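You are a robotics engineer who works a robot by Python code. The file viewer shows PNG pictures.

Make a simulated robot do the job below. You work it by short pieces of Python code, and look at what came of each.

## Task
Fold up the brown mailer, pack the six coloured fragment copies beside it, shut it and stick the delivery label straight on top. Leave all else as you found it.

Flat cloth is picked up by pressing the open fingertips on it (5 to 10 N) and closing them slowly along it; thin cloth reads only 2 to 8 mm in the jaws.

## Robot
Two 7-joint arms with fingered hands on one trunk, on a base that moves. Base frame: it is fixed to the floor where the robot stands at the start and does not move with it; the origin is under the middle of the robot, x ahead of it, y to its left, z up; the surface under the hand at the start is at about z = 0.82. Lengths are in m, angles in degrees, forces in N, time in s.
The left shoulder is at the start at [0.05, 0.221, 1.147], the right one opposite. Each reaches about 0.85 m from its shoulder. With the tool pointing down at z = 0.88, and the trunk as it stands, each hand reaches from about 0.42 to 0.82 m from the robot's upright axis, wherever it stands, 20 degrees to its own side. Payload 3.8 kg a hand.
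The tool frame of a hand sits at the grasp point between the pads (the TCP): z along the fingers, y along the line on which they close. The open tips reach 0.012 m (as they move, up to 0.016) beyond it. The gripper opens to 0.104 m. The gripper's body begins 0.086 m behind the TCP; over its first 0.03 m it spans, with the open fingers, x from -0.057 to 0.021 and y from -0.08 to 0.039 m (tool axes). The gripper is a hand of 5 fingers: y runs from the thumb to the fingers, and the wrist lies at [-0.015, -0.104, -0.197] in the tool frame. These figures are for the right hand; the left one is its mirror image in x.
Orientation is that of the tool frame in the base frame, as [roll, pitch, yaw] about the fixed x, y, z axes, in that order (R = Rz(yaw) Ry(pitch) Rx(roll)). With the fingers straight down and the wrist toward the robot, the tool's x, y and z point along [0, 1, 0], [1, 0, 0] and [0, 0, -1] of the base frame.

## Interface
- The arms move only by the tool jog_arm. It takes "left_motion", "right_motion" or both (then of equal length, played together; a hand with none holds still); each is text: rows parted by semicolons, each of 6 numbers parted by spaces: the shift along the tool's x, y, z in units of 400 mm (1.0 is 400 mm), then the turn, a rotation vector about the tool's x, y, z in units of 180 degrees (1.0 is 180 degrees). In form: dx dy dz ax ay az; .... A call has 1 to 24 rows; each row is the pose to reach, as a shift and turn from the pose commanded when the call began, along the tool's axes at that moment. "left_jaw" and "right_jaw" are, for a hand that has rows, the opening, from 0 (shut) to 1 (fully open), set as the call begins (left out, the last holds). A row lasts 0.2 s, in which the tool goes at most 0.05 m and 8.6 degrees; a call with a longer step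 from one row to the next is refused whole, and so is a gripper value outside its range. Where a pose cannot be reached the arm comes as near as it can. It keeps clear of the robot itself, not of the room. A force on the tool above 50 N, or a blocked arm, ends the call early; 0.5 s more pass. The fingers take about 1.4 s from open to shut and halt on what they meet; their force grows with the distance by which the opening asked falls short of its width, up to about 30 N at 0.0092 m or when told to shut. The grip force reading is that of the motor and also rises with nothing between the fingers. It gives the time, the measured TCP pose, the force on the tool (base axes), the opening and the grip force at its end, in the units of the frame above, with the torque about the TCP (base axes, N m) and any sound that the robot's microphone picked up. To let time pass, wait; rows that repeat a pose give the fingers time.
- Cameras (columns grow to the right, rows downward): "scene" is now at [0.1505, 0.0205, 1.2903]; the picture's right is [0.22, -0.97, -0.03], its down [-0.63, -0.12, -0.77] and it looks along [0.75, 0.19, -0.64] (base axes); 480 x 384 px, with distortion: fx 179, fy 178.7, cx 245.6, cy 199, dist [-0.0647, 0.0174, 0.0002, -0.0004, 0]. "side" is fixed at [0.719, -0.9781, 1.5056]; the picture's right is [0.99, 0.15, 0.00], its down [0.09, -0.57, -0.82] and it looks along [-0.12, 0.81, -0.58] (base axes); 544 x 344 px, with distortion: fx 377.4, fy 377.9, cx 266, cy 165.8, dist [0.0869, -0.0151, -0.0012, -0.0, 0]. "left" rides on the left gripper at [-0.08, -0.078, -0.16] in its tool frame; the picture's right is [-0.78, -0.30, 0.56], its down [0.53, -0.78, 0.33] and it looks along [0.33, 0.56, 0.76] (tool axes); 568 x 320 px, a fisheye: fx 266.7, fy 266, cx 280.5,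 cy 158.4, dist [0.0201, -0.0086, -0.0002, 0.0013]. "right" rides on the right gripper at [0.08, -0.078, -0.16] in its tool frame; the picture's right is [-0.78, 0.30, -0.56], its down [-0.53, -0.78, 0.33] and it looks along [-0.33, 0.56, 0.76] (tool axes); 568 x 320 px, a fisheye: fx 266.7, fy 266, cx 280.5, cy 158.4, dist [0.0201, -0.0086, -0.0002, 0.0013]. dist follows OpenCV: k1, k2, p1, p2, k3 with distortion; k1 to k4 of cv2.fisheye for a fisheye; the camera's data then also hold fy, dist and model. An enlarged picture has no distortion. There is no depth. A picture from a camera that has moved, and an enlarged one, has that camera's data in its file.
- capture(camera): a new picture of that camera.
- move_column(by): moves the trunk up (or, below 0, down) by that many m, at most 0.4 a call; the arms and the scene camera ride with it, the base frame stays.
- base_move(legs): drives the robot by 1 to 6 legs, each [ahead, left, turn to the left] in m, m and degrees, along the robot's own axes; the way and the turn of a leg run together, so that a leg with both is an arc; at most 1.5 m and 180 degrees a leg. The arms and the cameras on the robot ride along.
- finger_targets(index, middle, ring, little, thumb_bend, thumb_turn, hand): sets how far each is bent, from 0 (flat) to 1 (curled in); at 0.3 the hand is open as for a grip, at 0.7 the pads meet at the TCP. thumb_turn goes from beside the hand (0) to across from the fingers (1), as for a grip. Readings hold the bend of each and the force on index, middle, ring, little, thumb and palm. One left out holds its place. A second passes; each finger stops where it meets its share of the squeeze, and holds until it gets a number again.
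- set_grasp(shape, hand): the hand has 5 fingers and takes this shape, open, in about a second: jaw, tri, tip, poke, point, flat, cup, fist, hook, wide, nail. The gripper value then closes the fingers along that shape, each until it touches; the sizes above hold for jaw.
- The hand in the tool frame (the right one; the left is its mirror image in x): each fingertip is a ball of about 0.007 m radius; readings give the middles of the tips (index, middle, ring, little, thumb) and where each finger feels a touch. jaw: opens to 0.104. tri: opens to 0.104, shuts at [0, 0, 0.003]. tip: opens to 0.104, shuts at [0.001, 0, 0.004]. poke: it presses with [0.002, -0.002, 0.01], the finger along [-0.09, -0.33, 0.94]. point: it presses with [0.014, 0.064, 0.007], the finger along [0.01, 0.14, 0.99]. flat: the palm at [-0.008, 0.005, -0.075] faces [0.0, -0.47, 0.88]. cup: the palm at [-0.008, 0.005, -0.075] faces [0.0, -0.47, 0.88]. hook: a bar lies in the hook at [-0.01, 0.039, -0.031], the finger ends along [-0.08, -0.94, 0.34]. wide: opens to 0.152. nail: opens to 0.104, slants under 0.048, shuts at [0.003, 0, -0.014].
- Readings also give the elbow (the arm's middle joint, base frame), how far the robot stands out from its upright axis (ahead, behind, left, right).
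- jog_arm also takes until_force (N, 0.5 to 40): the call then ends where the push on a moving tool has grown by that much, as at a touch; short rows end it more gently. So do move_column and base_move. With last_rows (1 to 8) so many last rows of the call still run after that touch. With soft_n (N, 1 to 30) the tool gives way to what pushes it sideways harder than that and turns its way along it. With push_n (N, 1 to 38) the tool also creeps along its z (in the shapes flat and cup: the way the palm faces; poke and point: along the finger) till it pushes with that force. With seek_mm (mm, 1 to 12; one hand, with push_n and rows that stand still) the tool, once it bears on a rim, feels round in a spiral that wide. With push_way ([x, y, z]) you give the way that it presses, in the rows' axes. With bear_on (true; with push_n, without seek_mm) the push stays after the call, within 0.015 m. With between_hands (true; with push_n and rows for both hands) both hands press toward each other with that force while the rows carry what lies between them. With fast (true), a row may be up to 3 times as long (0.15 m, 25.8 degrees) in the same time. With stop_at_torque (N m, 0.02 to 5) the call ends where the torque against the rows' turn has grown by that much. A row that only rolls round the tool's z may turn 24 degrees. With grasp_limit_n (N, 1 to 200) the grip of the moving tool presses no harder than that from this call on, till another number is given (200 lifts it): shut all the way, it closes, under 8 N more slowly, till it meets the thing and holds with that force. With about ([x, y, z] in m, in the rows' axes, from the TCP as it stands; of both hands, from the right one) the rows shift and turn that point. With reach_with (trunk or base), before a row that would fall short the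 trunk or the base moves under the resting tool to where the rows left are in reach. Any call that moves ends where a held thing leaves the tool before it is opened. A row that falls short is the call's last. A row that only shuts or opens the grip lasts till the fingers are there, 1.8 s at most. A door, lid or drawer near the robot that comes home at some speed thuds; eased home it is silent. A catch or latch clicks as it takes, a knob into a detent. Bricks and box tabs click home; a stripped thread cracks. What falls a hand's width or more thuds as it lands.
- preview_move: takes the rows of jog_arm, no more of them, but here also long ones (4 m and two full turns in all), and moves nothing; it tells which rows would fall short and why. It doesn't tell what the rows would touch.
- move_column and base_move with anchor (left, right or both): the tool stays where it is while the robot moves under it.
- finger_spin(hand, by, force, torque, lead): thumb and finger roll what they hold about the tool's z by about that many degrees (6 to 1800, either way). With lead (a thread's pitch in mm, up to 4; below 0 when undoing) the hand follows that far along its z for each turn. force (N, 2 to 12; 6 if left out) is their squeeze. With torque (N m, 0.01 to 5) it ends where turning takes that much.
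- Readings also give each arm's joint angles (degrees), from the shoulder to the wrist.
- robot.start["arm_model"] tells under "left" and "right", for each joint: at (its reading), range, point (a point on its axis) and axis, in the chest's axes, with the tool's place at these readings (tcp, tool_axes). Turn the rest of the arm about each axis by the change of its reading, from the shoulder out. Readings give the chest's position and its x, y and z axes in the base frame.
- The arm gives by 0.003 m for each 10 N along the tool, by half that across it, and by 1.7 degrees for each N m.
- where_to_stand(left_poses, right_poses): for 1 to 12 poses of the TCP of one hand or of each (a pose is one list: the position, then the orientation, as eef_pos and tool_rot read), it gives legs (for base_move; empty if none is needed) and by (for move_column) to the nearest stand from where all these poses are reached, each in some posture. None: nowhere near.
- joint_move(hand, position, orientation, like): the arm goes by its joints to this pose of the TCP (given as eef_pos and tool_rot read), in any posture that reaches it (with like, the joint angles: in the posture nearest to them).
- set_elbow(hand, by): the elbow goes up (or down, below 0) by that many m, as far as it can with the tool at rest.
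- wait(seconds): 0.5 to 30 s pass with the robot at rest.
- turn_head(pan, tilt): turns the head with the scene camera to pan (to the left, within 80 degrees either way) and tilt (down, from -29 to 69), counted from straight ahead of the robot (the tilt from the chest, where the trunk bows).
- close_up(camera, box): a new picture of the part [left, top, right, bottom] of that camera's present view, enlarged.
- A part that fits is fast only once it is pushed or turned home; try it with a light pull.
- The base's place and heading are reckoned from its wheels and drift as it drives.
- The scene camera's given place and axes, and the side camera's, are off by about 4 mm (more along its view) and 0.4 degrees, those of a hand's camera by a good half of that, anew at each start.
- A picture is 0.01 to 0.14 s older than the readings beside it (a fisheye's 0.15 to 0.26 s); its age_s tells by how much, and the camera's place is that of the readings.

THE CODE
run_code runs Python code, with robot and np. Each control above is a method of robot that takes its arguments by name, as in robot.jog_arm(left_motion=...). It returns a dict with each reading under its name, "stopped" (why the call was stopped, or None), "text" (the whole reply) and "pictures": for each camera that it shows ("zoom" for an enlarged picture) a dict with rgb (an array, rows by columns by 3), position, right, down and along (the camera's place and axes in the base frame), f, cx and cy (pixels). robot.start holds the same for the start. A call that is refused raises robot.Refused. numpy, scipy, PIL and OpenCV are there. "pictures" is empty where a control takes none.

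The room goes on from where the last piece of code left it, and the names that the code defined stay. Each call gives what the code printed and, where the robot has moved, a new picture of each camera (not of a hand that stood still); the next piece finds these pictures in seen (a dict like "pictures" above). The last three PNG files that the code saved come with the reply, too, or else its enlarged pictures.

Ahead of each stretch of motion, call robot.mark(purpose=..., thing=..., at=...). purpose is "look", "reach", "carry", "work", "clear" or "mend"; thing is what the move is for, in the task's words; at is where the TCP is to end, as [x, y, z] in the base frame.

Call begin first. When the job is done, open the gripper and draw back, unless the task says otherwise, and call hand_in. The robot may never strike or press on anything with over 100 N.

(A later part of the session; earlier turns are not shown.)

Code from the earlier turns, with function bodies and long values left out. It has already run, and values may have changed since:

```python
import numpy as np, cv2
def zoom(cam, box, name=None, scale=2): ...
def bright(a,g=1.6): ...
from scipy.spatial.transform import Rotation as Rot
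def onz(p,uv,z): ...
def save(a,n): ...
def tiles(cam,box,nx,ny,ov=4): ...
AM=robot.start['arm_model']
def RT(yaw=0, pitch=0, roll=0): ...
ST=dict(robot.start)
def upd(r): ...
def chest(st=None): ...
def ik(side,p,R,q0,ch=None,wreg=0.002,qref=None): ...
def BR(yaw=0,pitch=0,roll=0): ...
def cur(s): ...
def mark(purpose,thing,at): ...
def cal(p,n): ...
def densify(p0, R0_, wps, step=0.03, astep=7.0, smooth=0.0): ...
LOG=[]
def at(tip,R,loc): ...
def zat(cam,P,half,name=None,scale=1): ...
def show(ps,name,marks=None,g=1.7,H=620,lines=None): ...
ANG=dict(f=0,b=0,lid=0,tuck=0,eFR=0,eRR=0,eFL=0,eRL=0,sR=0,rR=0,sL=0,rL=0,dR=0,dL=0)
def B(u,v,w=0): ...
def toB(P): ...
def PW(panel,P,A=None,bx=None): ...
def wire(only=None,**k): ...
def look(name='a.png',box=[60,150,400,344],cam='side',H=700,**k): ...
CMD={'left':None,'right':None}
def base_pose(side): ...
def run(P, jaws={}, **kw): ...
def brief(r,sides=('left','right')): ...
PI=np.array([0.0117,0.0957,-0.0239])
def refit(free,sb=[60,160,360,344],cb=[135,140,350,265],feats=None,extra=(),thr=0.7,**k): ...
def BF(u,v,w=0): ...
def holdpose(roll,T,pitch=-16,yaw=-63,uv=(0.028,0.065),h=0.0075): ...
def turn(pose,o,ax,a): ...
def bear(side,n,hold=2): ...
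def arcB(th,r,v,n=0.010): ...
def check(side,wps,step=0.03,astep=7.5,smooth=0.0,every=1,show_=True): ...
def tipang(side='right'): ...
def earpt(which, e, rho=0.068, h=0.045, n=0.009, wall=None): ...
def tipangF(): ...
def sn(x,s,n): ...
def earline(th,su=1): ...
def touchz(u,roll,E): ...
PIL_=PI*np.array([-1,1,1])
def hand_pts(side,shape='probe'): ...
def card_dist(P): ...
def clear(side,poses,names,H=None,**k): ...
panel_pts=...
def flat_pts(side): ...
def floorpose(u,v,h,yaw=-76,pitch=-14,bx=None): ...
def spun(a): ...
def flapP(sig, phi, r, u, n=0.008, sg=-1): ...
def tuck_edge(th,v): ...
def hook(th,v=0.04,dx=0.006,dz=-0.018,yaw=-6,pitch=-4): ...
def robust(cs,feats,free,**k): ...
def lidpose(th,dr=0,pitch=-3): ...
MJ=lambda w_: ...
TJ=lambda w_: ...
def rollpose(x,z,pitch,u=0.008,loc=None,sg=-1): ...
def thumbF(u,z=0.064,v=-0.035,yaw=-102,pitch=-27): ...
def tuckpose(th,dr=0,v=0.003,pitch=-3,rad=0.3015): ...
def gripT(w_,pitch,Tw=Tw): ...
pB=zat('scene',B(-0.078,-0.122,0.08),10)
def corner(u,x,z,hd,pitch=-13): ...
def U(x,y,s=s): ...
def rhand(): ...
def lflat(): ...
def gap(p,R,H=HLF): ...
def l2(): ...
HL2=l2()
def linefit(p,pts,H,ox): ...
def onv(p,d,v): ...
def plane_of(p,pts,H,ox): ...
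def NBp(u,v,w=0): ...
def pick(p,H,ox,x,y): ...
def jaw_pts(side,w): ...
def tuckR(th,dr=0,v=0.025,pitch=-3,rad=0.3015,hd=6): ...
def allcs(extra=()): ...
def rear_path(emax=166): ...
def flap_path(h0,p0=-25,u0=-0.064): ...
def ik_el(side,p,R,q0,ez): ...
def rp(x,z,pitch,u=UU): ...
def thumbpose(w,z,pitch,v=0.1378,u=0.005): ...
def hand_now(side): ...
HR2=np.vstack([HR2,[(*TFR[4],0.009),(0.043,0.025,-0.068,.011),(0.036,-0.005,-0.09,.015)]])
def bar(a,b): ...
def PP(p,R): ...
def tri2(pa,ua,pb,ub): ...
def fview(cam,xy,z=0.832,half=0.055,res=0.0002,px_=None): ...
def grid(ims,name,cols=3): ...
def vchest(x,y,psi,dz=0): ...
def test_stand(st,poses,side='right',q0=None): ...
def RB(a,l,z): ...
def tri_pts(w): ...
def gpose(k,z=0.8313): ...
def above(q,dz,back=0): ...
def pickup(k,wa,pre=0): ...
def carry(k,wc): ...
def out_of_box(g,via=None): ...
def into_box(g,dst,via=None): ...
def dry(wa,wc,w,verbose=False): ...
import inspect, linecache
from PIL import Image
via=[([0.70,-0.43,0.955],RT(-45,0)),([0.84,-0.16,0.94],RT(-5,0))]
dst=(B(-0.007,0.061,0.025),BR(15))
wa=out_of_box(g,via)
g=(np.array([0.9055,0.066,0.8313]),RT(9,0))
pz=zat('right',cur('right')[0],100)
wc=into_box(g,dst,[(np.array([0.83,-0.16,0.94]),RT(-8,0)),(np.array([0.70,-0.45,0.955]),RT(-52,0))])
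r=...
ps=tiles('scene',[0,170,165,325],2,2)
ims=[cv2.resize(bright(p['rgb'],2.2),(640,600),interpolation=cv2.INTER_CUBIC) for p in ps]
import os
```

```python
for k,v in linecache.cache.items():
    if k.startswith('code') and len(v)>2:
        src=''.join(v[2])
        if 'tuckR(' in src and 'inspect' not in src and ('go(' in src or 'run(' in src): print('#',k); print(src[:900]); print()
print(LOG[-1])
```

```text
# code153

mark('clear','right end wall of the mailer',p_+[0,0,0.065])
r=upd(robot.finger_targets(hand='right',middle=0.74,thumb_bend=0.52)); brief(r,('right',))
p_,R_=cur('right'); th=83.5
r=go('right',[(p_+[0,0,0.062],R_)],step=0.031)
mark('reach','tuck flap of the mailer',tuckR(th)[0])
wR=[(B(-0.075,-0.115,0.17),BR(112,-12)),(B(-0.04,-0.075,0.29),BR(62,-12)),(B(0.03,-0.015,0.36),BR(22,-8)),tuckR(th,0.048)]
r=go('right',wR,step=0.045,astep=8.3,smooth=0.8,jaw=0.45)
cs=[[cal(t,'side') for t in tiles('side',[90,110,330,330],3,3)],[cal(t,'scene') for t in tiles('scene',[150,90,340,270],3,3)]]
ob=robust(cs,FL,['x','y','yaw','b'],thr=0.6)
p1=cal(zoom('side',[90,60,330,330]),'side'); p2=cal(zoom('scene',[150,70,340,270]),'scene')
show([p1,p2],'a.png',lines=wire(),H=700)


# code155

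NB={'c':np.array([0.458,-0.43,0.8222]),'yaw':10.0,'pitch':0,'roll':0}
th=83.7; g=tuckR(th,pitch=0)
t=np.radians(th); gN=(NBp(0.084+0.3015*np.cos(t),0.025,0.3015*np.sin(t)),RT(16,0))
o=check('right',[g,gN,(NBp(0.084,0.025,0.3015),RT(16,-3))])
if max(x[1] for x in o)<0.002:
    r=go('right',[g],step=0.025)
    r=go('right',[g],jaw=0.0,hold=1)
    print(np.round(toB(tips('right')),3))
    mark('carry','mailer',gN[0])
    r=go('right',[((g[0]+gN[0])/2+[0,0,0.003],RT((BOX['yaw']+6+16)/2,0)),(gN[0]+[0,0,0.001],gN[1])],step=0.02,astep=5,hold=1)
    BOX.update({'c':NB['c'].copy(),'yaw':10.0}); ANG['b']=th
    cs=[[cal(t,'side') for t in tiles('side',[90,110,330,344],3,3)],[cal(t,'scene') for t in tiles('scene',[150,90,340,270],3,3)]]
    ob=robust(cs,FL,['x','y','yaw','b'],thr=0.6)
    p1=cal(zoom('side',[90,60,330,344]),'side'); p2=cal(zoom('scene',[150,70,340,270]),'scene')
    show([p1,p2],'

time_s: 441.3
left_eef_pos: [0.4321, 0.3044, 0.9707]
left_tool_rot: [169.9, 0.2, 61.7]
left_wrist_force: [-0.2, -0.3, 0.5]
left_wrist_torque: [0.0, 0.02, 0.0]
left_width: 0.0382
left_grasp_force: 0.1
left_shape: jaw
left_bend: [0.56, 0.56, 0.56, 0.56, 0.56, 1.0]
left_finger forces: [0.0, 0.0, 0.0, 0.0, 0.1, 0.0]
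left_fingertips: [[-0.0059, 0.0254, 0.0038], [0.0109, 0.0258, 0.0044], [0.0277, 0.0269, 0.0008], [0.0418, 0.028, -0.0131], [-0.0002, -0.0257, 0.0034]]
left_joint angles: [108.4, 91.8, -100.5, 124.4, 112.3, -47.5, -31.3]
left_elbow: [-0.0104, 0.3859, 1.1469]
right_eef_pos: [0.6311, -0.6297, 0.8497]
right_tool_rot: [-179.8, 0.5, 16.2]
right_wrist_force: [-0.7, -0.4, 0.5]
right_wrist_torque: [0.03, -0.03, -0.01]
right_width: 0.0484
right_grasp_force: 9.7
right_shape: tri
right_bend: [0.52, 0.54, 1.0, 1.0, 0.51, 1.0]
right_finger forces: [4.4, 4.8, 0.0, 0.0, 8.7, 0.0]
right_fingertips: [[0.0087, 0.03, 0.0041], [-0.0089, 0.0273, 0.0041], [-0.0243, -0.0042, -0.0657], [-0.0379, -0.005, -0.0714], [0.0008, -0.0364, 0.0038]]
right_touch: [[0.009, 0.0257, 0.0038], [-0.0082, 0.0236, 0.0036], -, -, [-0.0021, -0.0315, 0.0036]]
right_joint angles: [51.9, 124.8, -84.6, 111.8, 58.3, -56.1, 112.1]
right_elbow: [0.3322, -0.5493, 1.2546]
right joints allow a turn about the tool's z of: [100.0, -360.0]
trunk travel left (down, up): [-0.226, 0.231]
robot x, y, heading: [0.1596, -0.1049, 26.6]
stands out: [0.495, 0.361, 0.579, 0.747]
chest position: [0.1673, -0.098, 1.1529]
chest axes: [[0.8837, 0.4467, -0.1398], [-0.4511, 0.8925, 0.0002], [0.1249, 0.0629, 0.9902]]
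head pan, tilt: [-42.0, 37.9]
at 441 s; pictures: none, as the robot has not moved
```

```python
fs=sorted(os.listdir('pics')); print(len(fs),fs[:12],fs[-12:])
cands=[k for k,v in globals().items() if isinstance(v,dict) and 'rgb' in v and hasattr(v['rgb'],'shape')]
for k in cands:
    v=globals()[k]; print(k,v['rgb'].shape,np.round(v['position'],2),np.round(v['along'],2))
```

```text
4028 ['000_left.json', '000_left.png', '000_right.json', '000_right.png', '000_scene.json', '000_scene.png', '000_side.json', '000_side.png', '001_left.json', '001_left.png', '001_right.json', '001_right.png'] ['997_zoom.json', '997_zoom.png', '998_left.json', '998_left.png', '998_right.json', '998_right.png', '998_scene.json', '998_scene.png', '998_side.json', '998_side.png', '999_right.json', '999_right.png']
p (346, 544, 3) [ 0.72 -0.98  1.51] [-0.12  0.81 -0.58]
s (344, 544, 3) [ 0.72 -0.98  1.51] [-0.12  0.81 -0.58]
a (320, 568, 3) [ 0.6  -0.57  1.01] [-0.36 -0.54 -0.76]
p1 (346, 544, 3) [ 0.72 -0.98  1.51] [-0.12  0.81 -0.58]
p2 (568, 568, 3) [ 0.41 -0.35  1.27] [ 0.7  -0.06 -0.71]
p3 (568, 568, 3) [ 0.33 -0.24  1.  ] [ 0.47 -0.57 -0.68]
q (384, 480, 3) [ 0.3  -0.1   1.29] [ 0.68 -0.25 -0.69]
zr (568, 568, 3) [ 0.2  -0.35  0.99] [ 0.84 -0.15 -0.53]
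pa (384, 480, 3) [ 0.3  -0.1   1.29] [ 0.68 -0.25 -0.69]
pb (384, 480, 3) [ 0.08 -0.41  1.29] [ 0.7   0.04 -0.72]
pl (568, 568, 3) [ 0.33 -0.24  1.  ] [ 0.47 -0.56 -0.68]
pr (568, 568, 3) [ 0.64 -0.55  1.01] [-0.23 -0.61 -0.76]
pn (384, 480, 3) [ 0.08 -0.41  1.29] [ 0.7   0.04 -0.71]
f1 (568, 568, 3) [ 0.3 -0.6  1. ] [ 0.31  0.81 -0.5 ]
f2 (568, 568, 3) [ 0.3 -0.6  1. ] [ 0.32  0.81 -0.5 ]
pA (568, 568, 3) [ 0.3  -0.58  1.01] [ 0.33  0.71 -0.63]
pB (384, 480, 3) [ 0.08 -0.41  1.28] [ 0.7   0.04 -0.72]
pC (568, 568, 3) [ 0.37 -0.42  1.27] [ 0.64  0.28 -0.72]
pl2 (568, 568, 3) [ 0.37 -0.3   0.96] [ 0.22 -0.84 -0.49]
pz (568, 568, 3) [0.82 0.13 0.99] [ 0.6  -0.24 -0.77]
pf (568, 568, 3) [ 0.36 -0.29  0.98] [ 0.29 -0.75 -0.59]
pq (568, 568, 3) [ 0.38 -0.53  1.03] [ 0.49 -0.39 -0.78]
pz2 (346, 544, 3) [ 0.72 -0.98  1.51] [-0.12  0.81 -0.58]
p4 (346, 544, 3) [ 0.72 -0.98  1.51] [-0.12  0.81 -0.58]
p5 (384, 480, 3) [ 0.08 -0.41  1.28] [ 0.7   0.04 -0.72]
pt (346, 544, 3) [ 0.72 -0.98  1.51] [-0.12  0.81 -0.58]
p6 (346, 544, 3) [ 0.72 -0.98  1.51] [-0.12  0.81 -0.58]
pc_ (568, 568, 3) [ 0.33 -0.24  1.  ] [ 0.47 -0.56 -0.68]
lab_right (320, 568, 3) [0.82 0.13 0.99] [ 0.61 -0.23 -0.76]
at 441 s; pictures: none, as the robot has not moved
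```

```python
import json
best=[]
for f in fs:
    if f.endswith('_scene.json'):
        j=json.load(open('pics/'+f)); best.append((j['along'][1],f,np.round(j['position'],2).tolist(),np.round(j['along'],2).tolist()))
best.sort(); seen_=set(); sel=[]
for b in best:
    key=tuple(np.round(b[2],1))+tuple(np.round(b[3],1))
    if key not in seen_: seen_.add(key); sel.append(b); print(b)
ims=[cv2.resize(bright(np.array(Image.open('pics/'+b[1].replace('.json','.png')).convert('RGB')),2.2),(720,576)) for b in sel[:3]]+[cv2.resize(bright(pB['rgb'],1.6),(720,576))]
save(np.vstack([np.hstack(ims[:2]),np.hstack(ims[2:4])]),'a.png')
```

```text
(-0.4173, '025_scene.json', [0.13, -0.05, 1.28], [0.58, -0.42, -0.7])
(-0.2481, '1762_scene.json', [0.29, -0.1, 1.29], [0.68, -0.25, -0.69])
(0.0406, '073_scene.json', [0.07, -0.41, 1.28], [0.69, 0.04, -0.72])
(0.0416, '345_scene.json', [0.18, -0.41, 1.28], [0.69, 0.04, -0.72])
(0.1915, '000_scene.json', [0.15, 0.02, 1.29], [0.75, 0.19, -0.64])
(0.3493, '1704_scene.json', [0.2, -0.05, 1.28], [0.6, 0.35, -0.72])
at 441 s; pictures: a.png
```

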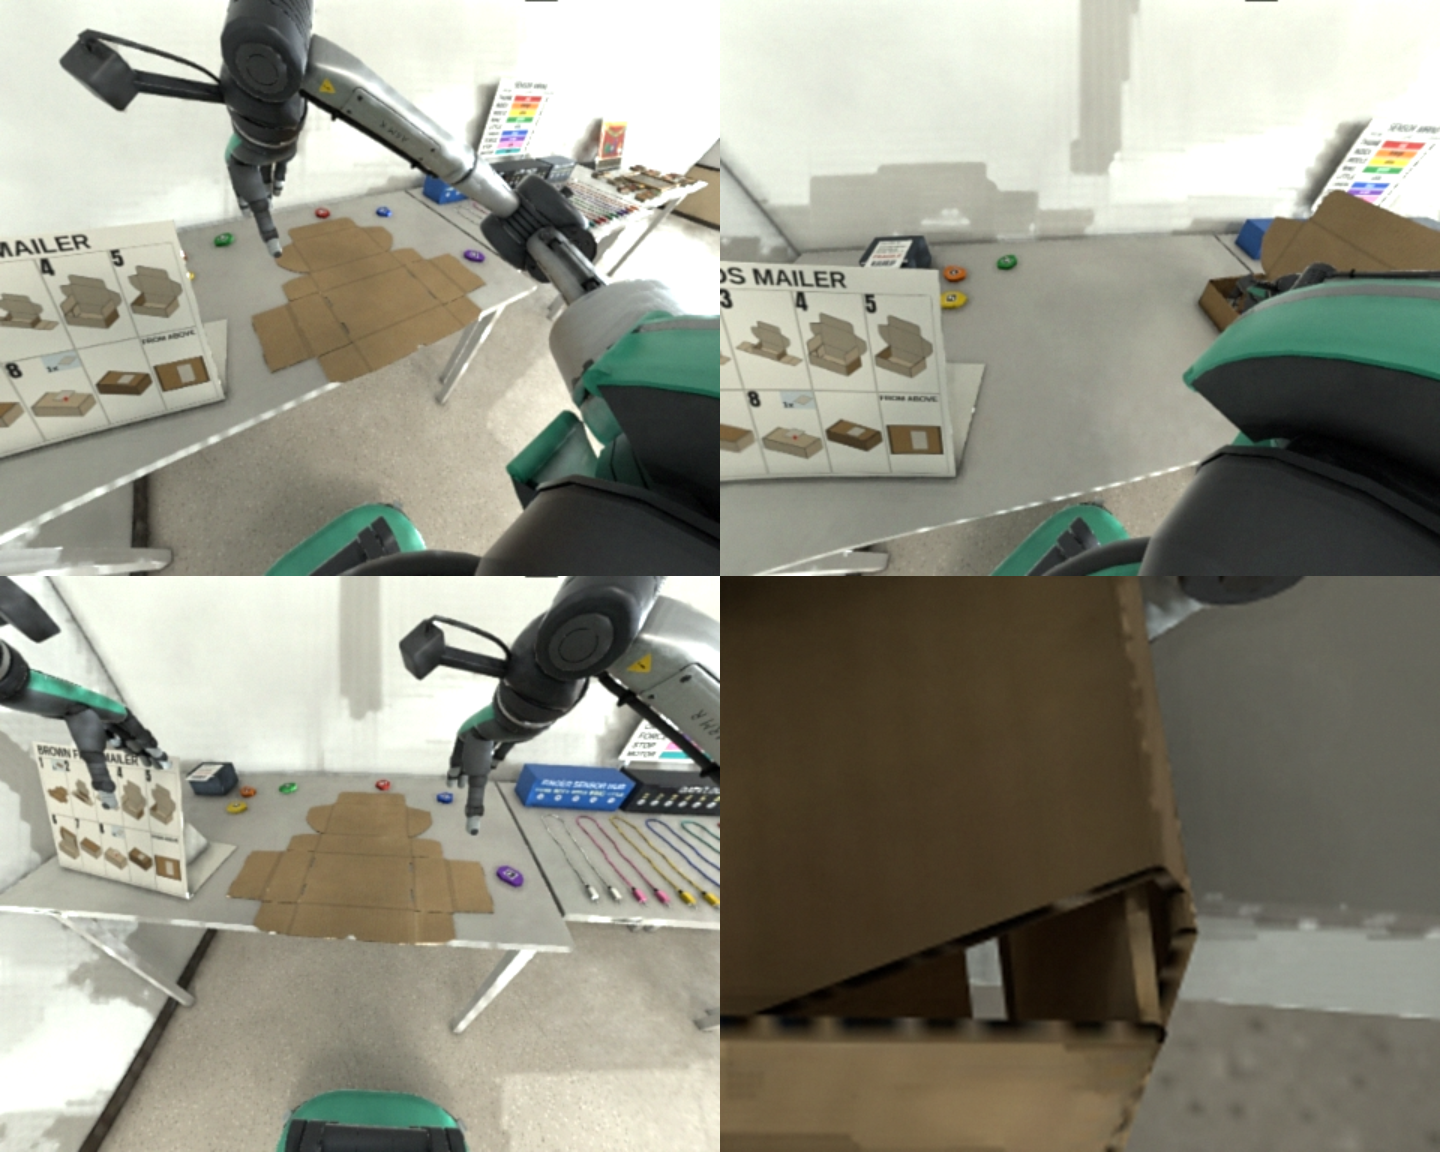

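```python
def loadpic(n):
    j=json.load(open('pics/'+n+'.json')); j['rgb']=np.array(Image.open('pics/'+n+'.png').convert('RGB')); return j
p73=loadpic('073_scene'); p345=loadpic('345_scene'); p25=loadpic('025_scene'); p1762=loadpic('1762_scene')
print({k:v for k,v in p73.items() if k!='rgb'})
for z in (0.0,0.1,0.2,0.3,0.35): print(z,np.round(onz(p73,[(250,343),(196,356),(300,354),(186,383),(311,383)],z),3).tolist())
print('leg',np.round(onz(p73,[(305,304),(309,304),(302,302)],0),3).tolist(), np.round(onz(p25,[(294,269)],0),3).tolist())
print('next leg',np.round(onz(p73,[(468,302)],0),3).tolist())
for z in (0.1,0.2,0.3): print(z,np.round(onz(p25,[(258,335),(282,365),(215,352)],z),3).tolist())
show([p73,p345],'a.png',H=640,g=2.0)
```

```text
{'position': [0.0706, -0.4055, 1.2808], 'right': [0.0512, -0.9987, -0.007], 'down': [-0.7189, -0.032, -0.6944], 'along': [0.6933, 0.0406, -0.7195], 'f': 179.0, 'cx': 245.6, 'cy': 199.0, 'fy': 178.7, 'dist': [-0.0647, 0.0174, 0.0002, -0.0004, 0], 'model': 'radial', 'age_s': 0.025}
0.0 [[0.163, -0.417, 0.0], [0.087, -0.122, 0.0], [0.124, -0.696, 0.0], [-0.023, -0.095, 0.0], [0.01, -0.736, 0.0]]
0.1 [[0.156, -0.416, 0.1], [0.086, -0.144, 0.1], [0.12, -0.673, 0.1], [-0.015, -0.119, 0.1], [0.015, -0.71, 0.1]]
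0.2 [[0.148, -0.415, 0.2], [0.085, -0.166, 0.2], [0.116, -0.651, 0.2], [-0.008, -0.144, 0.2], [0.019, -0.684, 0.2]]
0.3 [[0.141, -0.414, 0.3], [0.083, -0.188, 0.3], [0.112, -0.628, 0.3], [-0.001, -0.168, 0.3], [0.024, -0.658, 0.3]]
0.35 [[0.138, -0.414, 0.35], [0.083, -0.199, 0.35], [0.11, -0.617, 0.35], [0.003, -0.18, 0.35], [0.026, -0.645, 0.35]]
leg [[0.381, -0.764, 0.0], [0.382, -0.79, 0.0], [0.392, -0.746, 0.0]] [[0.379, -0.74, 0.0]]
next leg [[0.426, -1.848, 0.0]]
0.1 [[0.177, -0.256, 0.1], [0.008, -0.288, 0.1], [0.23, -0.025, 0.1]]
0.2 [[0.173, -0.238, 0.2], [0.019, -0.268, 0.2], [0.222, -0.027, 0.2]]
0.3 [[0.17, -0.22, 0.3], [0.03, -0.247, 0.3], [0.214, -0.029, 0.3]]
at 441 s; pictures: a.png
```

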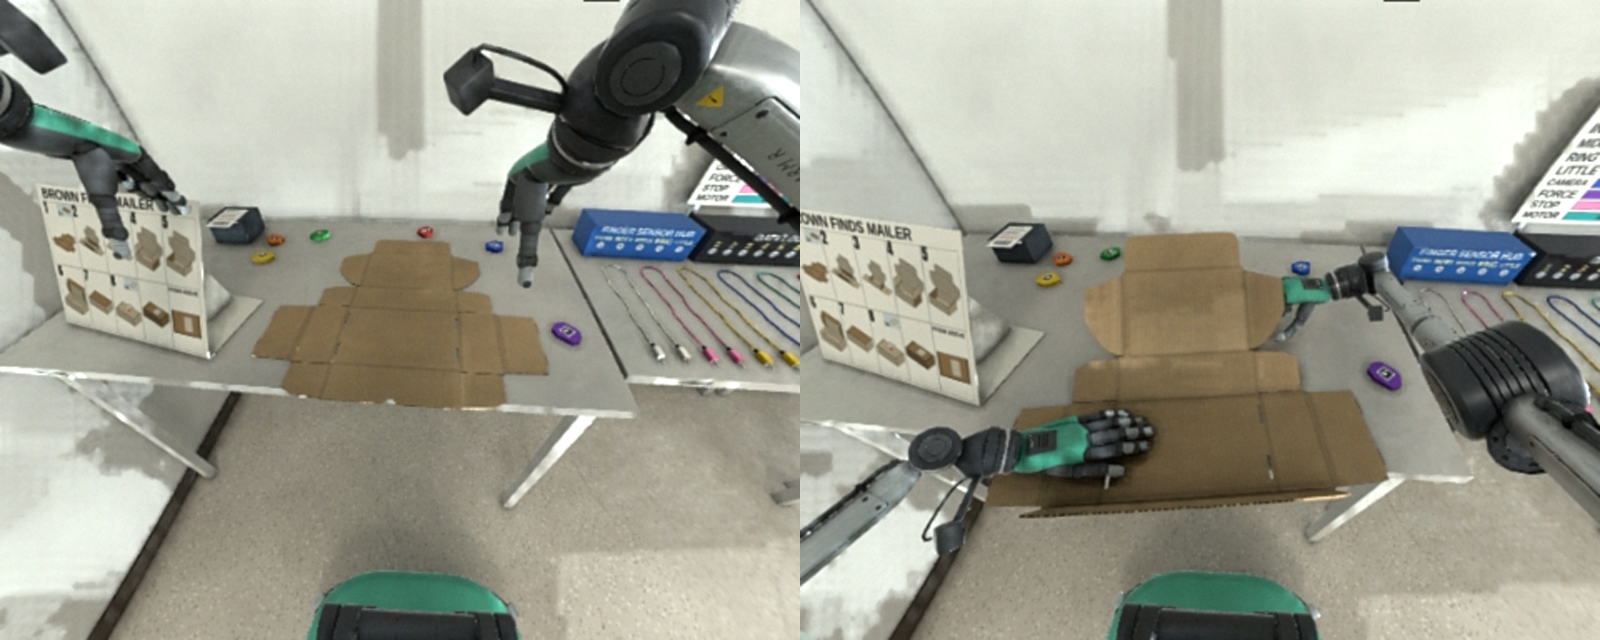

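```python
def vchest(x,y,psi,dz=0):
    x0,y0,h0=ST['robot x, y, heading']; cp,cR=chest()
    Rz=Rot.from_euler('z',psi-h0,degrees=True).as_matrix(); return np.array([x,y,dz])+Rz@(cp-[x0,y0,0]),Rz@cR
def dflap(sg,phi,r,s,n=0.008,**k):
    # point r from the dust flap's crease, s up the lid, n off the flap's outer face
    A=dict(ANG,**k); nm='dL' if sg>0 else 'dR'; A[nm]=phi
    return PW(nm,np.array([[0.166+s,sg*(0.118+r),-n-0.001]]),A)[0]
def lidpt(th,s,v,n=0.0,b=None):
    # th: lid elevation over the box top (90 upright); n outward
    b=ANG['b'] if b is None else b; H=np.array([0.084+0.082*np.cos(np.radians(b)),0.082*np.sin(np.radians(b))]); t=np.radians(th)
    q=H+s*np.array([-np.cos(t),np.sin(t)])+n*np.array([np.sin(t),np.cos(t)]); return B(q[0],v,q[1])
def tuckpt(th,tau,r,v,n=0.0,b=None):
    a=np.radians(tau); return lidpt(th,0.166+r*np.cos(a)+n*np.sin(a),v,-r*np.sin(a)+n*np.cos(a),b)
th0=180-ANG['b']
print(np.round(toB(dflap(-1,0,0.05,0.115)),3),np.round(toB(dflap(-1,90,0.05,0.115)),3),np.round(toB(PW('tuck',(0.408,0))[0]),3),np.round(toB(tuckpt(th0,0,0.076,0)),3))
def corner(th,tau,rf=0.038,st=0.112,v=0.0):
    f=toB(tuckpt(th,tau,rf,v,0.008)); t=toB(lidpt(th,st,v,0.008)); d=f-t; L=np.linalg.norm(d); pit=np.degrees(np.arctan2(-d[2],-d[0]))
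    R=BR(180,pit); return (B(*((f+t)/2))-R@np.array([0,0,0.0035]),R),L-0.0144,pit
for a in [(94,75),(90,90),(85,105),(55,105),(26,105),(16,105)]: print(a,np.round(corner(*a)[1:],3))
posesR=[('pinch',(tuckpt(th0,3,0.054,0),BR(186,0))),('push0',at(tuckpt(th0,0,0.06,0,0.008),BR(180,-35),MJ(0.09))),('c90',corner(90,90)[0]),('c55',corner(55,105)[0]),('c16',corner(16,105)[0])]
def flapposes(sg,hs=(10,10,10,10,10),ps=(28,24,15,5,-5)):
    return [('f%d'%ph,at(dflap(sg,ph,0.05,0.115),BR(h,p),PIL_)) for ph,h,p in zip((0,45,90,130,162),hs,ps)]
posesL=flapposes(-1,(20,25,25,20,15))+flapposes(1,(35,25,10,10,10))+[('supp',at(lidpt(th0,0.152,0,-0.008),BR(20,-35),PIL_))]
for st in [(0.10,-0.62,-20),(0.10,-0.58,-10),(0.11,-0.62,0),(0.11,-0.55,0)]:
    print(st); test_stand(st,posesR,'right',[70,50,-40,100,60,-90,20]); test_stand(st,posesL,'left',[70,50,-40,100,60,-90,20])
```

```text
[ 0.108 -0.168  0.196] [ 0.049 -0.127  0.2  ] [0.109 0.    0.323] [0.109 0.    0.323]
(94, 75) [  0.069 -63.215]
(90, 90) [  0.063 -53.427]
(85, 105) [  0.055 -42.968]
(55, 105) [  0.055 -12.968]
(26, 105) [ 0.055 16.032]
(16, 105) [ 0.055 26.032]
(0.1, -0.62, -20)
  pinch    err 0.0000 [89, 2, -38, 65, 91, -111, -52] elbow [ 0.35 -0.93  1.13] wrist [ 0.6  -0.84  1.32]
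  push0    err 0.0000 [68, 11, -18, 73, 104, -103, -54] elbow [ 0.31 -0.97  1.03] wrist [ 0.58 -1.    1.2 ]
  c90      err 0.0000 [53, 2, -17, 74, 106, -92, -63] elbow [ 0.29 -0.92  0.96] wrist [ 0.59 -0.93  1.08]
  c55      err 0.0000 [67, -2, -39, 78, 82, -94, -48] elbow [ 0.33 -0.9   1.02] wrist [ 0.59 -0.78  1.18]
  c16      err 0.0000 [78, -19, -62, 60, 63, -99, -41] elbow [ 0.35 -0.82  1.07] wrist [ 0.58 -0.6   1.15]
  f0       err 0.0000 [84, 32, -54, 133, 93, -113, 48] elbow [ 0.51 -0.39  1.1 ] wrist [ 0.39 -0.65  1.26]
  f45      err 0.0000 [80, 42, -48, 142, 95, -111, 50] elbow [ 0.5  -0.34  1.1 ] wrist [ 0.38 -0.6   1.26]
  f90      err 0.0171 [90, 62, -58, 142, 96, -91, 36] elbow [ 0.46 -0.25  1.14] wrist [ 0.42 -0.56  1.25]
  f130     err 0.0135 [97, 76, -73, 142, 94, -70, 19] elbow [ 0.41 -0.2   1.15] wrist [ 0.45 -0.52  1.22]
  f162     err 0.0042 [96, 81, -81, 142, 90, -53, 8] elbow [ 0.39 -0.18  1.15] wrist [ 0.47 -0.5   1.18]
  f0       err 0.0000 [109, 32, -88, 69, 95, -92, 4] elbow [ 0.51 -0.39  1.2 ] wrist [ 0.7  -0.65  1.26]
  f45      err 0.0000 [108, 42, -86, 77, 97, -89, -8] elbow [ 0.5  -0.34  1.19] wrist [ 0.7  -0.59  1.26]
  f90      err 0.0000 [103, 53, -82, 86, 102, -82, -24] elbow [ 0.48 -0.29  1.17] wrist [ 0.69 -0.53  1.24]
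  f130     err 0.0000 [99, 63, -80, 101, 104, -70, -22] elbow [ 0.45 -0.25  1.15] wrist [ 0.65 -0.5   1.21]
  f162     err 0.0000 [93, 68, -80, 108, 105, -56, -23] elbow [ 0.44 -0.23  1.14] wrist [ 0.63 -0.49  1.18]
  supp     err 0.0000 [74, 84, -79, 136, 63, -11, 17] elbow [ 0.37 -0.18  1.13] wrist [ 0.5  -0.48  1.08]
(0.1, -0.58, -10)
  pinch    err 0.0000 [85, 21, -35, 78, 97, -113, -47] elbow [ 0.37 -0.94  1.11] wrist [ 0.6  -0.84  1.32]
  push0    err 0.0000 [61, 28, -12, 81, 112, -103, -53] elbow [ 0.31 -0.97  1.01] wrist [ 0.58 -1.    1.2 ]
  c90      err 0.0000 [46, 18, -10, 84, 114, -92, -61] elbow [ 0.29 -0.92  0.95] wrist [ 0.59 -0.93  1.08]
  c55      err 0.0000 [62, 15, -32, 91, 87, -95, -44] elbow [ 0.34 -0.91  1.  ] wrist [ 0.59 -0.78  1.18]
  c16      err 0.0000 [74, 1, -58, 79, 65, -104, -35] elbow [ 0.38 -0.83  1.04] wrist [ 0.58 -0.6   1.15]
  f0       err 0.0000 [86, 13, -60, 119, 86, -113, 41] elbow [ 0.48 -0.38  1.1 ] wrist [ 0.39 -0.65  1.26]
  f45      err 0.0000 [83, 22, -56, 129, 85, -112, 45] elbow [ 0.47 -0.33  1.09] wrist [ 0.38 -0.6   1.26]
  f90      err 0.0000 [76, 34, -51, 135, 80, -104, 37] elbow [ 0.45 -0.27  1.07] wrist [ 0.4  -0.54  1.24]
  f130     err 0.0000 [68, 42, -47, 135, 75, -91, 21] elbow [ 0.42 -0.23  1.05] wrist [ 0.44 -0.51  1.21]
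  f162     err 0.0000 [60, 45, -46, 132, 72, -77, 9] elbow [ 0.4  -0.21  1.03] wrist [ 0.46 -0.5   1.18]
  f0       err 0.0000 [98, 0, -58, 42, 66, -101, -7] elbow [ 0.47 -0.44  1.16] wrist [ 0.7  -0.65  1.26]
  f45      err 0.0000 [93, 12, -56, 56, 69, -101, -15] elbow [ 0.48 -0.38  1.14] wrist [ 0.7  -0.59  1.26]
  f90      err 0.0000 [85, 22, -50, 70, 76, -98, -28] elbow [ 0.47 -0.33  1.1 ] wrist [ 0.69 -0.53  1.24]
  f130     err 0.0000 [75, 29, -45, 87, 78, -90, -22] elbow [ 0.46 -0.29  1.06] wrist [ 0.65 -0.5   1.21]
  f162     err 0.0000 [66, 32, -42, 96, 78, -80, -21] elbow [ 0.44 -0.27  1.03] wrist [ 0.63 -0.49  1.18]
  supp     err 0.0000 [31, 35, -29, 126, 61, -50, -10] elbow [ 0.33 -0.24  0.93] wrist [ 0.5  -0.48  1.08]
(0.11, -0.62, 0)
  pinch    err 0.0000 [78, 31, -29, 93, 99, -112, -36] elbow [ 0.41 -0.97  1.08] wrist [ 0.6  -0.84  1.32]
  push0    err 0.0000 [48, 32, 2, 98, 111, -102, -43] elbow [ 0.34 -0.99  0.98] wrist [ 0.58 -1.    1.2 ]
  c90      err 0.0000 [34, 19, 2, 100, 110, -89, -54] elbow [ 0.31 -0.93  0.91] wrist [ 0.59 -0.93  1.08]
  c55      err 0.0000 [53, 19, -23, 103, 81, -97, -35] elbow [ 0.38 -0.92  0.97] wrist [ 0.59 -0.78  1.18]
  c16      err 0.0000 [67, 6, -51, 88, 59, -109, -27] elbow [ 0.42 -0.84  1.01] wrist [ 0.58 -0.6   1.15]
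  f0       err 0.0000 [85, 10, -60, 119, 86, -113, 35] elbow [ 0.45 -0.37  1.1 ] wrist [ 0.39 -0.65  1.26]
  f45      err 0.0000 [82, 19, -56, 129, 86, -112, 39] elbow [ 0.44 -0.32  1.08] wrist [ 0.38 -0.6   1.26]
  f90      err 0.0000 [75, 30, -51, 134, 81, -104, 29] elbow [ 0.41 -0.27  1.06] wrist [ 0.4  -0.54  1.24]
  f130     err 0.0000 [67, 36, -47, 132, 77, -92, 13] elbow [ 0.38 -0.24  1.04] wrist [ 0.44 -0.51  1.21]
  f162     err 0.0000 [60, 38, -46, 129, 75, -79, 1] elbow [ 0.36 -0.23  1.01] wrist [ 0.46 -0.5   1.18]
  f0       err 0.0001 [101, -10, -59, 32, 67, -99, -15] elbow [ 0.44 -0.47  1.18] wrist [ 0.7  -0.65  1.26]
  f45      err 0.0000 [95, 2, -56, 48, 69, -100, -22] elbow [ 0.45 -0.41  1.15] wrist [ 0.7  -0.59  1.26]
  f90      err 0.0000 [87, 12, -51, 63, 75, -98, -35] elbow [ 0.45 -0.36  1.11] wrist [ 0.69 -0.53  1.24]
  f130     err 0.0000 [76, 20, -46, 81, 78, -92, -29] elbow [ 0.43 -0.32  1.06] wrist [ 0.65 -0.5   1.21]
  f162     err 0.0000 [67, 23, -43, 90, 79, -83, -28] elbow [ 0.41 -0.3   1.03] wrist [ 0.63 -0.49  1.18]
  supp     err 0.0000 [34, 28, -31, 121, 68, -55, -20] elbow [ 0.3  -0.27  0.92] wrist [ 0.5  -0.48  1.08]
(0.11, -0.55, 0)
  pinch    err 0.0000 [78, 41, -29, 91, 105, -113, -43] elbow [ 0.39 -0.95  1.09] wrist [ 0.6  -0.84  1.32]
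  push0    err 0.0000 [48, 43, 2, 90, 120, -104, -51] elbow [ 0.32 -0.97  1.  ] wrist [ 0.58 -1.    1.2 ]
  c90      err 0.0000 [34, 30, 4, 94, 121, -92, -58] elbow [ 0.3  -0.91  0.93] wrist [ 0.59 -0.93  1.08]
  c55      err 0.0000 [51, 30, -20, 104, 91, -97, -40] elbow [ 0.36 -0.91  0.98] wrist [ 0.59 -0.78  1.18]
  c16      err 0.0000 [65, 18, -49, 97, 64, -109, -30] elbow [ 0.41 -0.84  1.01] wrist [ 0.58 -0.6   1.15]
  f0       err 0.0000 [86, -3, -62, 107, 80, -113, 35] elbow [ 0.45 -0.37  1.1 ] wrist [ 0.39 -0.65  1.26]
  f45      err 0.0000 [83, 5, -60, 118, 79, -113, 40] elbow [ 0.45 -0.33  1.08] wrist [ 0.38 -0.6   1.26]
  f90      err 0.0000 [77, 16, -56, 125, 74, -106, 33] elbow [ 0.43 -0.27  1.06] wrist [ 0.4  -0.54  1.24]
  f130     err 0.0000 [71, 23, -54, 125, 69, -93, 19] elbow [ 0.41 -0.24  1.04] wrist [ 0.44 -0.51  1.21]
  f162     err 0.0000 [64, 25, -53, 122, 66, -80, 7] elbow [ 0.4  -0.22  1.01] wrist [ 0.46 -0.5   1.18]
  f0       err 0.0149 [110, -21, -89, 17, 98, -89, -15] elbow [ 0.42 -0.46  1.2 ] wrist [ 0.69 -0.64  1.26]
  f45      err 0.0000 [109, -12, -87, 26, 100, -88, -25] elbow [ 0.43 -0.41  1.2 ] wrist [ 0.7  -0.59  1.26]
  f90      err 0.0000 [104, 7, -82, 53, 102, -82, -32] elbow [ 0.45 -0.32  1.18] wrist [ 0.69 -0.53  1.24]
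  f130     err 0.0000 [99, 19, -80, 75, 101, -71, -25] elbow [ 0.44 -0.26  1.16] wrist [ 0.65 -0.5   1.21]
  f162     err 0.0000 [93, 24, -78, 84, 99, -59, -23] elbow [ 0.44 -0.23  1.13] wrist [ 0.63 -0.49  1.18]
  supp     err 0.0000 [63, 35, -65, 116, 61, -33, 5] elbow [ 0.37 -0.18  1.01] wrist [ 0.5  -0.48  1.08]
at 441 s; pictures: none, as the robot has not moved
```

```python
from scipy.spatial import cKDTree
def rob2w(st,p,R=None):
    Rz=Rot.from_euler('z',st[2],degrees=True).as_matrix(); P=np.array([st[0],st[1],0])+np.array(p)@Rz.T
    return P if R is None else (P,Rz@R)
def w2rob(st,p): return (np.array(p)-[st[0],st[1],0])@Rot.from_euler('z',st[2],degrees=True).as_matrix()
def arm_sph(pp):
    out=[(*pp[3],0.07),(*pp[5],0.05)]
    for t in np.linspace(0.15,0.85,6): out+=[(*(pp[3]+(pp[5]-pp[3])*t),0.04),(*(pp[1]+(pp[3]-pp[1])*t),0.055)]
    return np.array(out)
def legs_to(sts):
    out=[]; a=np.array(sts[0],float)
    for b in sts[1:]:
        b=np.array(b,float); turn=b[2]-a[2]; d=Rot.from_euler('z',-(a[2]+turn/2),degrees=True).apply([b[0]-a[0],b[1]-a[1],0])
        k=np.sinc(np.radians(turn)/2/np.pi); out.append([round(float(d[0]/k),4),round(float(d[1]/k),4),round(float(turn),2)]); a=b
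    return out
def sweep(st0,legs,S,T_):
    st=np.array(st0,float); Sr=w2rob(st0,S[:,:3]); res=[]
    for a,l,tn in legs:
        for i in range(20):
            d=Rot.from_euler('z',st[2]+tn/40,degrees=True).apply([a/20,l/20,0]); st+=[d[0],d[1],tn/20]; P=rob2w(st,Sr)
            res.append(((T_.query(P)[0]-S[:,3]).min(),(card_dist(P)-S[:,3]).min()))
    return np.round(np.min(res,0),3),np.round(st,3)
ALLN=['lid','back','dL','dR','tuck','front','iR','iL','oR','oL']; TB=cKDTree(panel_pts(ALLN))
st2=ST['robot x, y, heading']; st3=(0.10,-0.59,-8)
p,R=base_pose('right'); b=toB(p)
cR_=rob2w(st2,(0.36,-0.46,1.20),RT(22,-22))
wR=[(B(b[0]-0.002,b[1],0.07),R,0.03),(B(b[0]-0.012,b[1]+0.004,0.13),R),((0.665,-0.50,1.07),RT(-20,-10)),cR_]
o=check('right',wR,step=0.045,astep=8,smooth=0.7); print(np.round(o[-1][0]),np.round(o[-1][3][3],3),cR_[0])
ps=densify(*cur('right'),wR,0.045,8,0.7); H=tri_pts(0.076); print('clear',min((TB.query(p_+H[:,:3]@R_.T)[0]-H[:,3]).min() for p_,R_ in ps))
H=jaw_pts('right',0.104); SR=np.vstack([np.c_[cR_[0]+H[:,:3]@cR_[1].T,H[:,3]],arm_sph(o[-1][3])])
pl_,Rl_=cur('left'); H=hand_pts('left'); SL=np.vstack([np.c_[pl_+H[:,:3]@Rl_.T,H[:,3]],arm_sph(ik('left',pl_,Rl_,ST['left_joint angles'])[3])])
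print('left now card',(card_dist(SL[:,:3])-SL[:,3]).min(), np.round(SL[0],3))
for sts in ([st2,st3],[st2,(0.05,-0.40,14),st3],[st2,(0.04,-0.42,8),st3]):
    lg=legs_to(sts); print(lg,'R',sweep(st2,lg,SR,TB),'L',sweep(st2,lg,SL,TB))
```

```text
right 19 rows; max err 0.0 0.0 qmin [ 52. 118. -81. 110.  62. -68. -24.] qmax [ 99. 145. -56. 131. 126. -50. 108.]
  preview: every row is in reach | right fingertips at the last pose, as now bent (base frame): [[0.698, -0.326, 1.207], [0.71, -0.339, 1.207], [0.685, -0.391, 1.26], [0.692, -0.401, 1.264], [0.664, -0.378, 1.184]]
[ 99. 118. -56. 110. 126. -68. -24.] [ 0.323 -0.57   1.161] [ 0.6875 -0.355   1.2   ]
clear 0.020444965602312532
left now card 0.05727340083611173 [0.506 0.252 1.011 0.008]
[[-0.1393, -0.4763, -34.6]] R (array([0.023, 0.388]), array([ 0.1 , -0.59, -8.  ])) L (array([ 0.112, -0.009]), array([ 0.1 , -0.59, -8.  ]))
[[-0.2056, -0.2392, -12.6], [0.0402, -0.1935, -22.0]] R (array([0.023, 0.371]), array([ 0.1 , -0.59, -8.  ])) L (array([0.113, 0.034]), array([ 0.1 , -0.59, -8.  ]))
[[-0.2088, -0.2664, -18.6], [0.0602, -0.1706, -16.0]] R (array([0.023, 0.374]), array([ 0.1 , -0.59, -8.  ])) L (array([0.112, 0.016]), array([ 0.1 , -0.59, -8.  ]))
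at 441 s; pictures: scene, side
```

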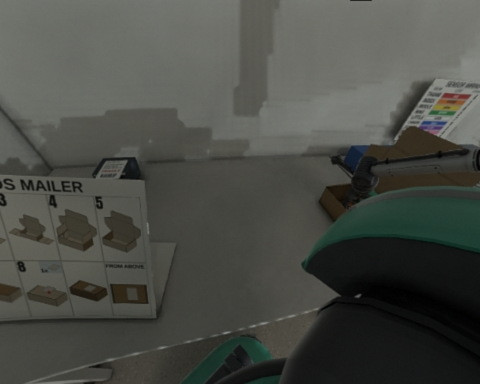

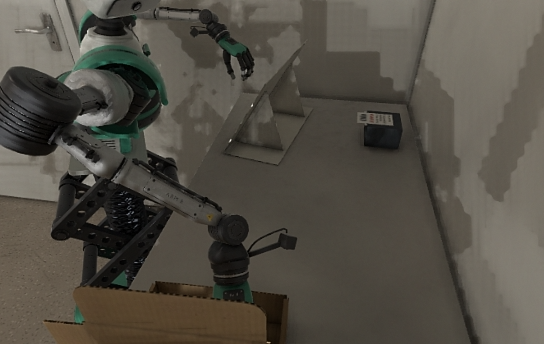

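```python
cR_=rob2w(st2,(0.36,-0.45,1.22),RT(22,-22)); cL_=rob2w(st2,(0.35,0.18,1.125),RT(-58,5))
wR=[(B(b[0]-0.002,b[1],0.07),R,0.03),(B(b[0]-0.012,b[1]+0.004,0.13),R),((0.665,-0.50,1.07),RT(-20,-10)),cR_]
wL=[cL_]
oR=check('right',wR,step=0.045,astep=8,smooth=0.7); oL=check('left',wL,step=0.02,astep=4); print(np.round(oL[-1][0]),np.round(oL[-1][3][3],3))
H=hand_pts('left'); SL=np.vstack([np.c_[cL_[0]+H[:,:3]@cL_[1].T,H[:,3]],arm_sph(oL[-1][3])])
lg=legs_to([st2,st3]); sw=sweep(st2,lg,SL,TB); print(lg,sw)
if max(x[1] for x in oR+oL)<0.002 and sw[0].min()>0.04:
    mark('clear','orange fragment',cR_[0])
    PR=[cur('right')]*3+densify(*cur('right'),wR,0.045,8,0.7); PL=densify(*cur('left'),wL,0.012,2)
    print(len(PR),len(PL))
    r=run({'right':PR,'left':PL},{'right':0.68}); brief(r); print(ST['right_elbow'],ST['left_elbow'])
    pbox=cal(zoom('side',[100,240,330,344]),'side'); show([pbox],'a.png',H=500,lines=wire())
```

```text
right 19 rows; max err 0.0 0.0 qmin [ 52. 116. -81. 109.  62. -70. -20.] qmax [ 97. 145. -51. 131. 126. -51. 108.]
  preview: every row is in reach | right fingertips at the last pose, as now bent (base frame): [[0.693, -0.317, 1.227], [0.706, -0.33, 1.227], [0.681, -0.382, 1.28], [0.688, -0.392, 1.284], [0.66, -0.369, 1.204]]
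left 10 rows; max err 0.0 0.0 qmin [110.  76. -99. 126. 110. -79. -27.] qmax [127.  91. -84. 130. 118. -51.  -1.]
  preview: every row is in reach | left fingertips at the last pose, as now bent (base frame): [[0.41, 0.196, 1.118], [0.42, 0.21, 1.118], [0.429, 0.224, 1.122], [0.439, 0.235, 1.135], [0.37, 0.228, 1.123]]
[127.  76. -84. 128. 118. -79.  -1.] [0.054 0.402 1.198]
[[-0.1393, -0.4763, -34.6]] (array([0.184, 0.08 ]), array([ 0.1 , -0.59, -8.  ]))
22 16
t 446.7 stopped None
  left [0.3922, 0.2152, 1.1232] [-175.3, 0.2, 58.8] F [-0.5, -0.3, 0.8] w 0.0382 g 0.1 ff [0.0, 0.0, 0.0, 0.0, 0.0, 0.1] q [124, 76, -82, 128, 118, -80, -1]
  right [0.6813, -0.3449, 1.2194] [158.2, 0.3, 138.6] F [0.1, -0.7, -0.2] w 0.0707 g 0.2 ff [0.0, 0.0, 0.1, 0.1, 0.0, 0.1] q [106, 113, -56, 109, 122, -73, -18]
[0.3412, -0.5657, 1.153] [0.052, 0.4017, 1.193]
at 447 s; pictures: scene, right, left, side, a.png
```

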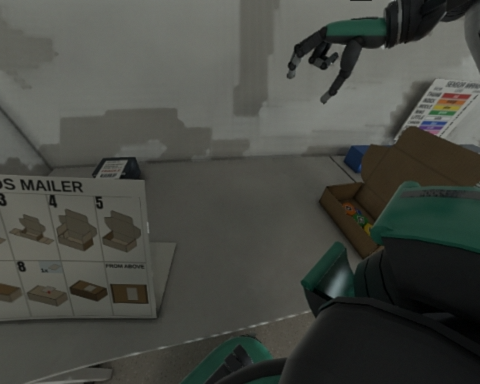

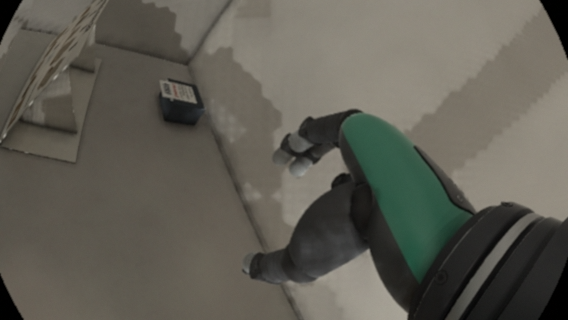

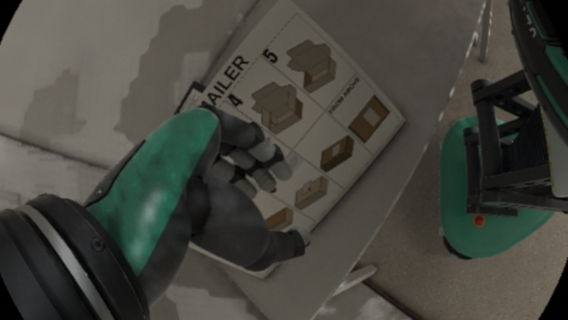

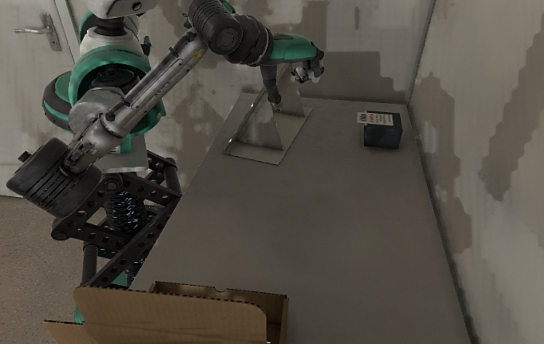

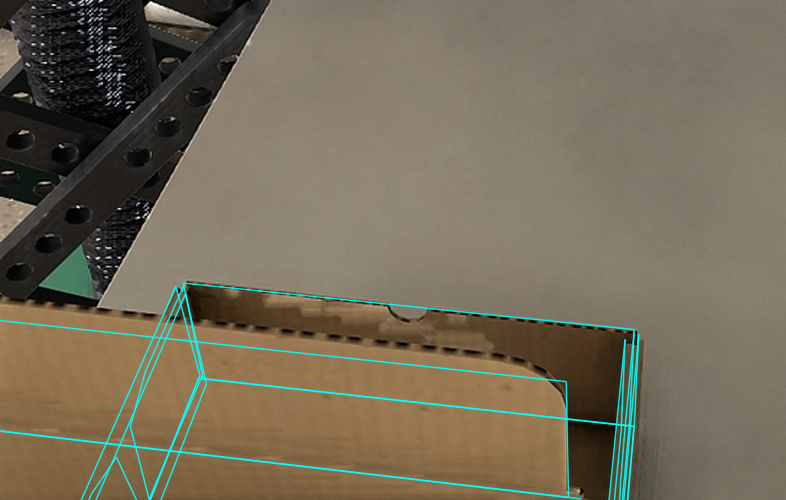

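```python
def body_sph(side,H):
    p_,R_=cur(side); return np.vstack([np.c_[p_+H[:,:3]@R_.T,H[:,3]],arm_sph(ik(side,p_,R_,ST[side+'_joint angles'])[3])])
ANG['tuck']=8; TB=cKDTree(panel_pts(ALLN))
st2=list(ST['robot x, y, heading'])
ok=False
for sts in ([st2,st3],[st2,(0.075,-0.40,3),st3]):
    lg=legs_to(sts); sR=sweep(st2,lg,body_sph('right',jaw_pts('right',0.104)),TB); sL=sweep(st2,lg,body_sph('left',hand_pts('left')),TB); print(lg,sR,sL)
    if min(sR[0].min(),sL[0].min())>0.035: ok=True; break
if ok:
    mark('reach','mailer lid and its flaps',rob2w(st3,w2rob(st2,cur('right')[0])))
    upd(robot.finger_targets(hand='left',index=0,middle=.95,ring=.95,little=.95,thumb_bend=.75,thumb_turn=.45))
    upd(robot.set_grasp(hand='right',shape='jaw'))
    r=upd(robot.base_move(legs=lg)); brief(r); print(ST['robot x, y, heading'])
    r=upd(robot.turn_head(pan=0,tilt=32)); CMD['left']=CMD['right']=None
    look('a.png',[150,70,360,290],'scene',H=800)
```

```text
[[-0.1393, -0.4763, -34.6]] (array([0.043, 0.385]), array([ 0.1 , -0.59, -8.  ])) (array([0.176, 0.079]), array([ 0.1 , -0.59, -8.  ]))
t 453.1 stopped None
  left [0.483, -0.4652, 1.1244] [-175.2, 0.0, 23.8] F [0.7, 0.6, 0.5] w 0.0841 g 0.0 ff [0.0, 0.1, 0.0, 0.1, 0.0, 0.1] q [124, 76, -82, 128, 118, -80, -1]
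  right [0.3974, -1.0892, 1.2198] [158.1, 0.3, 103.7] F [0.1, 0.0, -0.1] w 0.0991 g 0.2 ff [0.0, 0.1, 0.0, 0.1, 0.1, 0.0] q [106, 113, -56, 110, 122, -73, -18]
[0.1069, -0.588, -7.9]
at 455 s; pictures: scene, right, left, side, a.png
```

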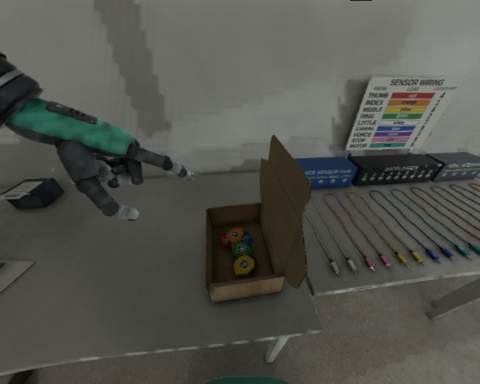

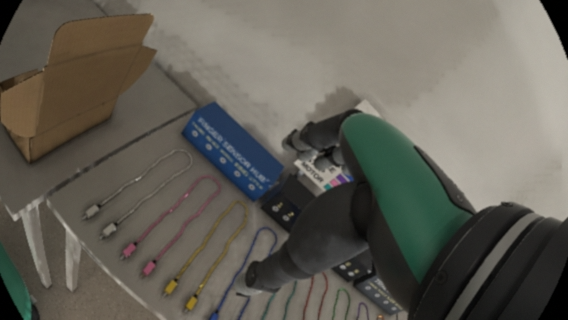

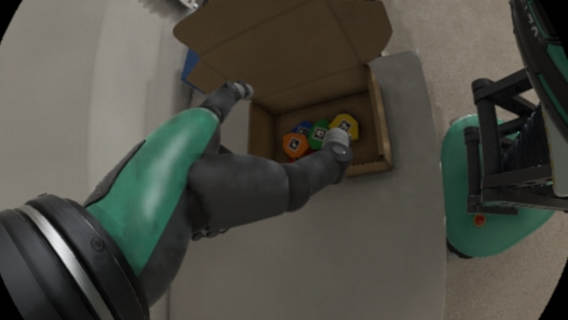

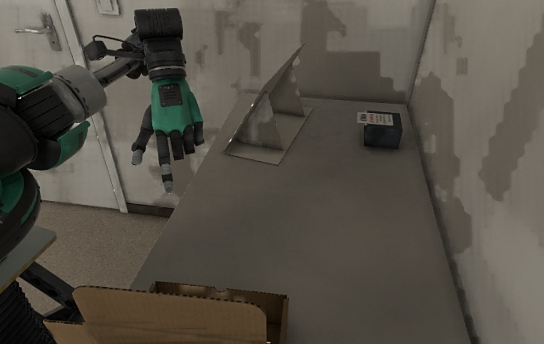

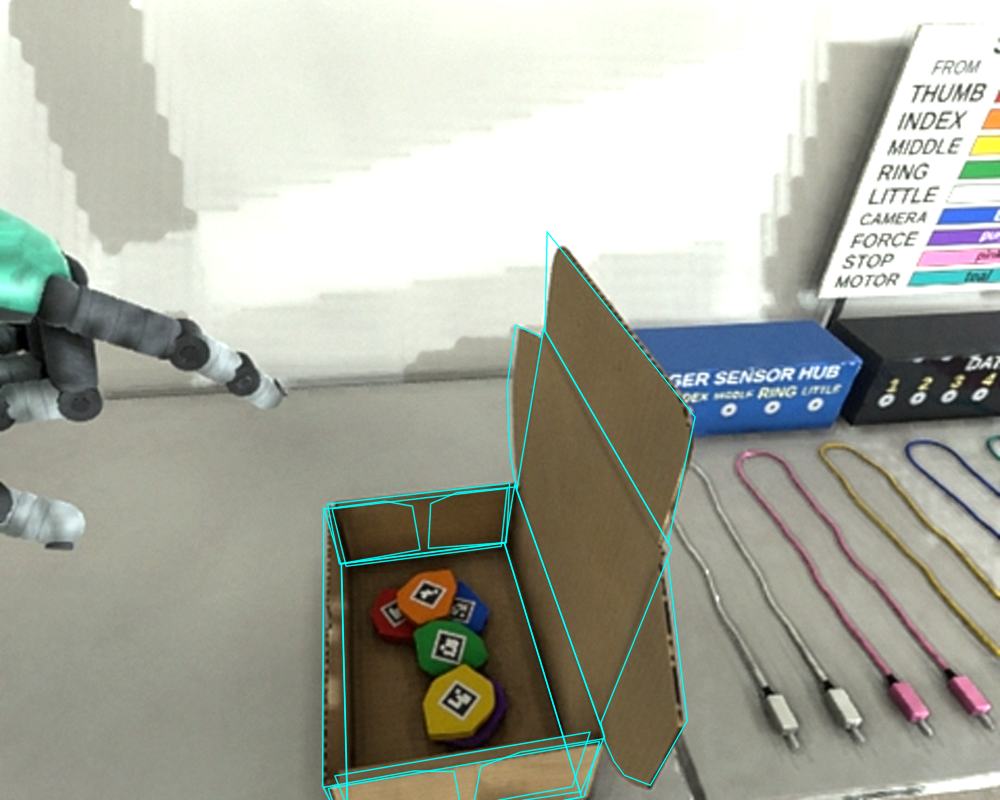

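```python
ps_=cal(zoom('scene',[190,125,330,315]),'scene'); pr_=cal(zoom('right',[0,0,170,170]),'right'); pl_=cal(zoom('left',[160,0,410,190]),'left')
show([ps_],'a.png',H=950,lines=wire(only=['front','back','lid','tuck','dL','dR','oL','oR']),g=2.0)
show([pr_,pl_],'b.png',H=700,lines=wire(only=['front','back','lid','tuck','dL','dR','oL','oR']),g=2.0)
```

```text
at 455 s; pictures: a.png, b.png
```

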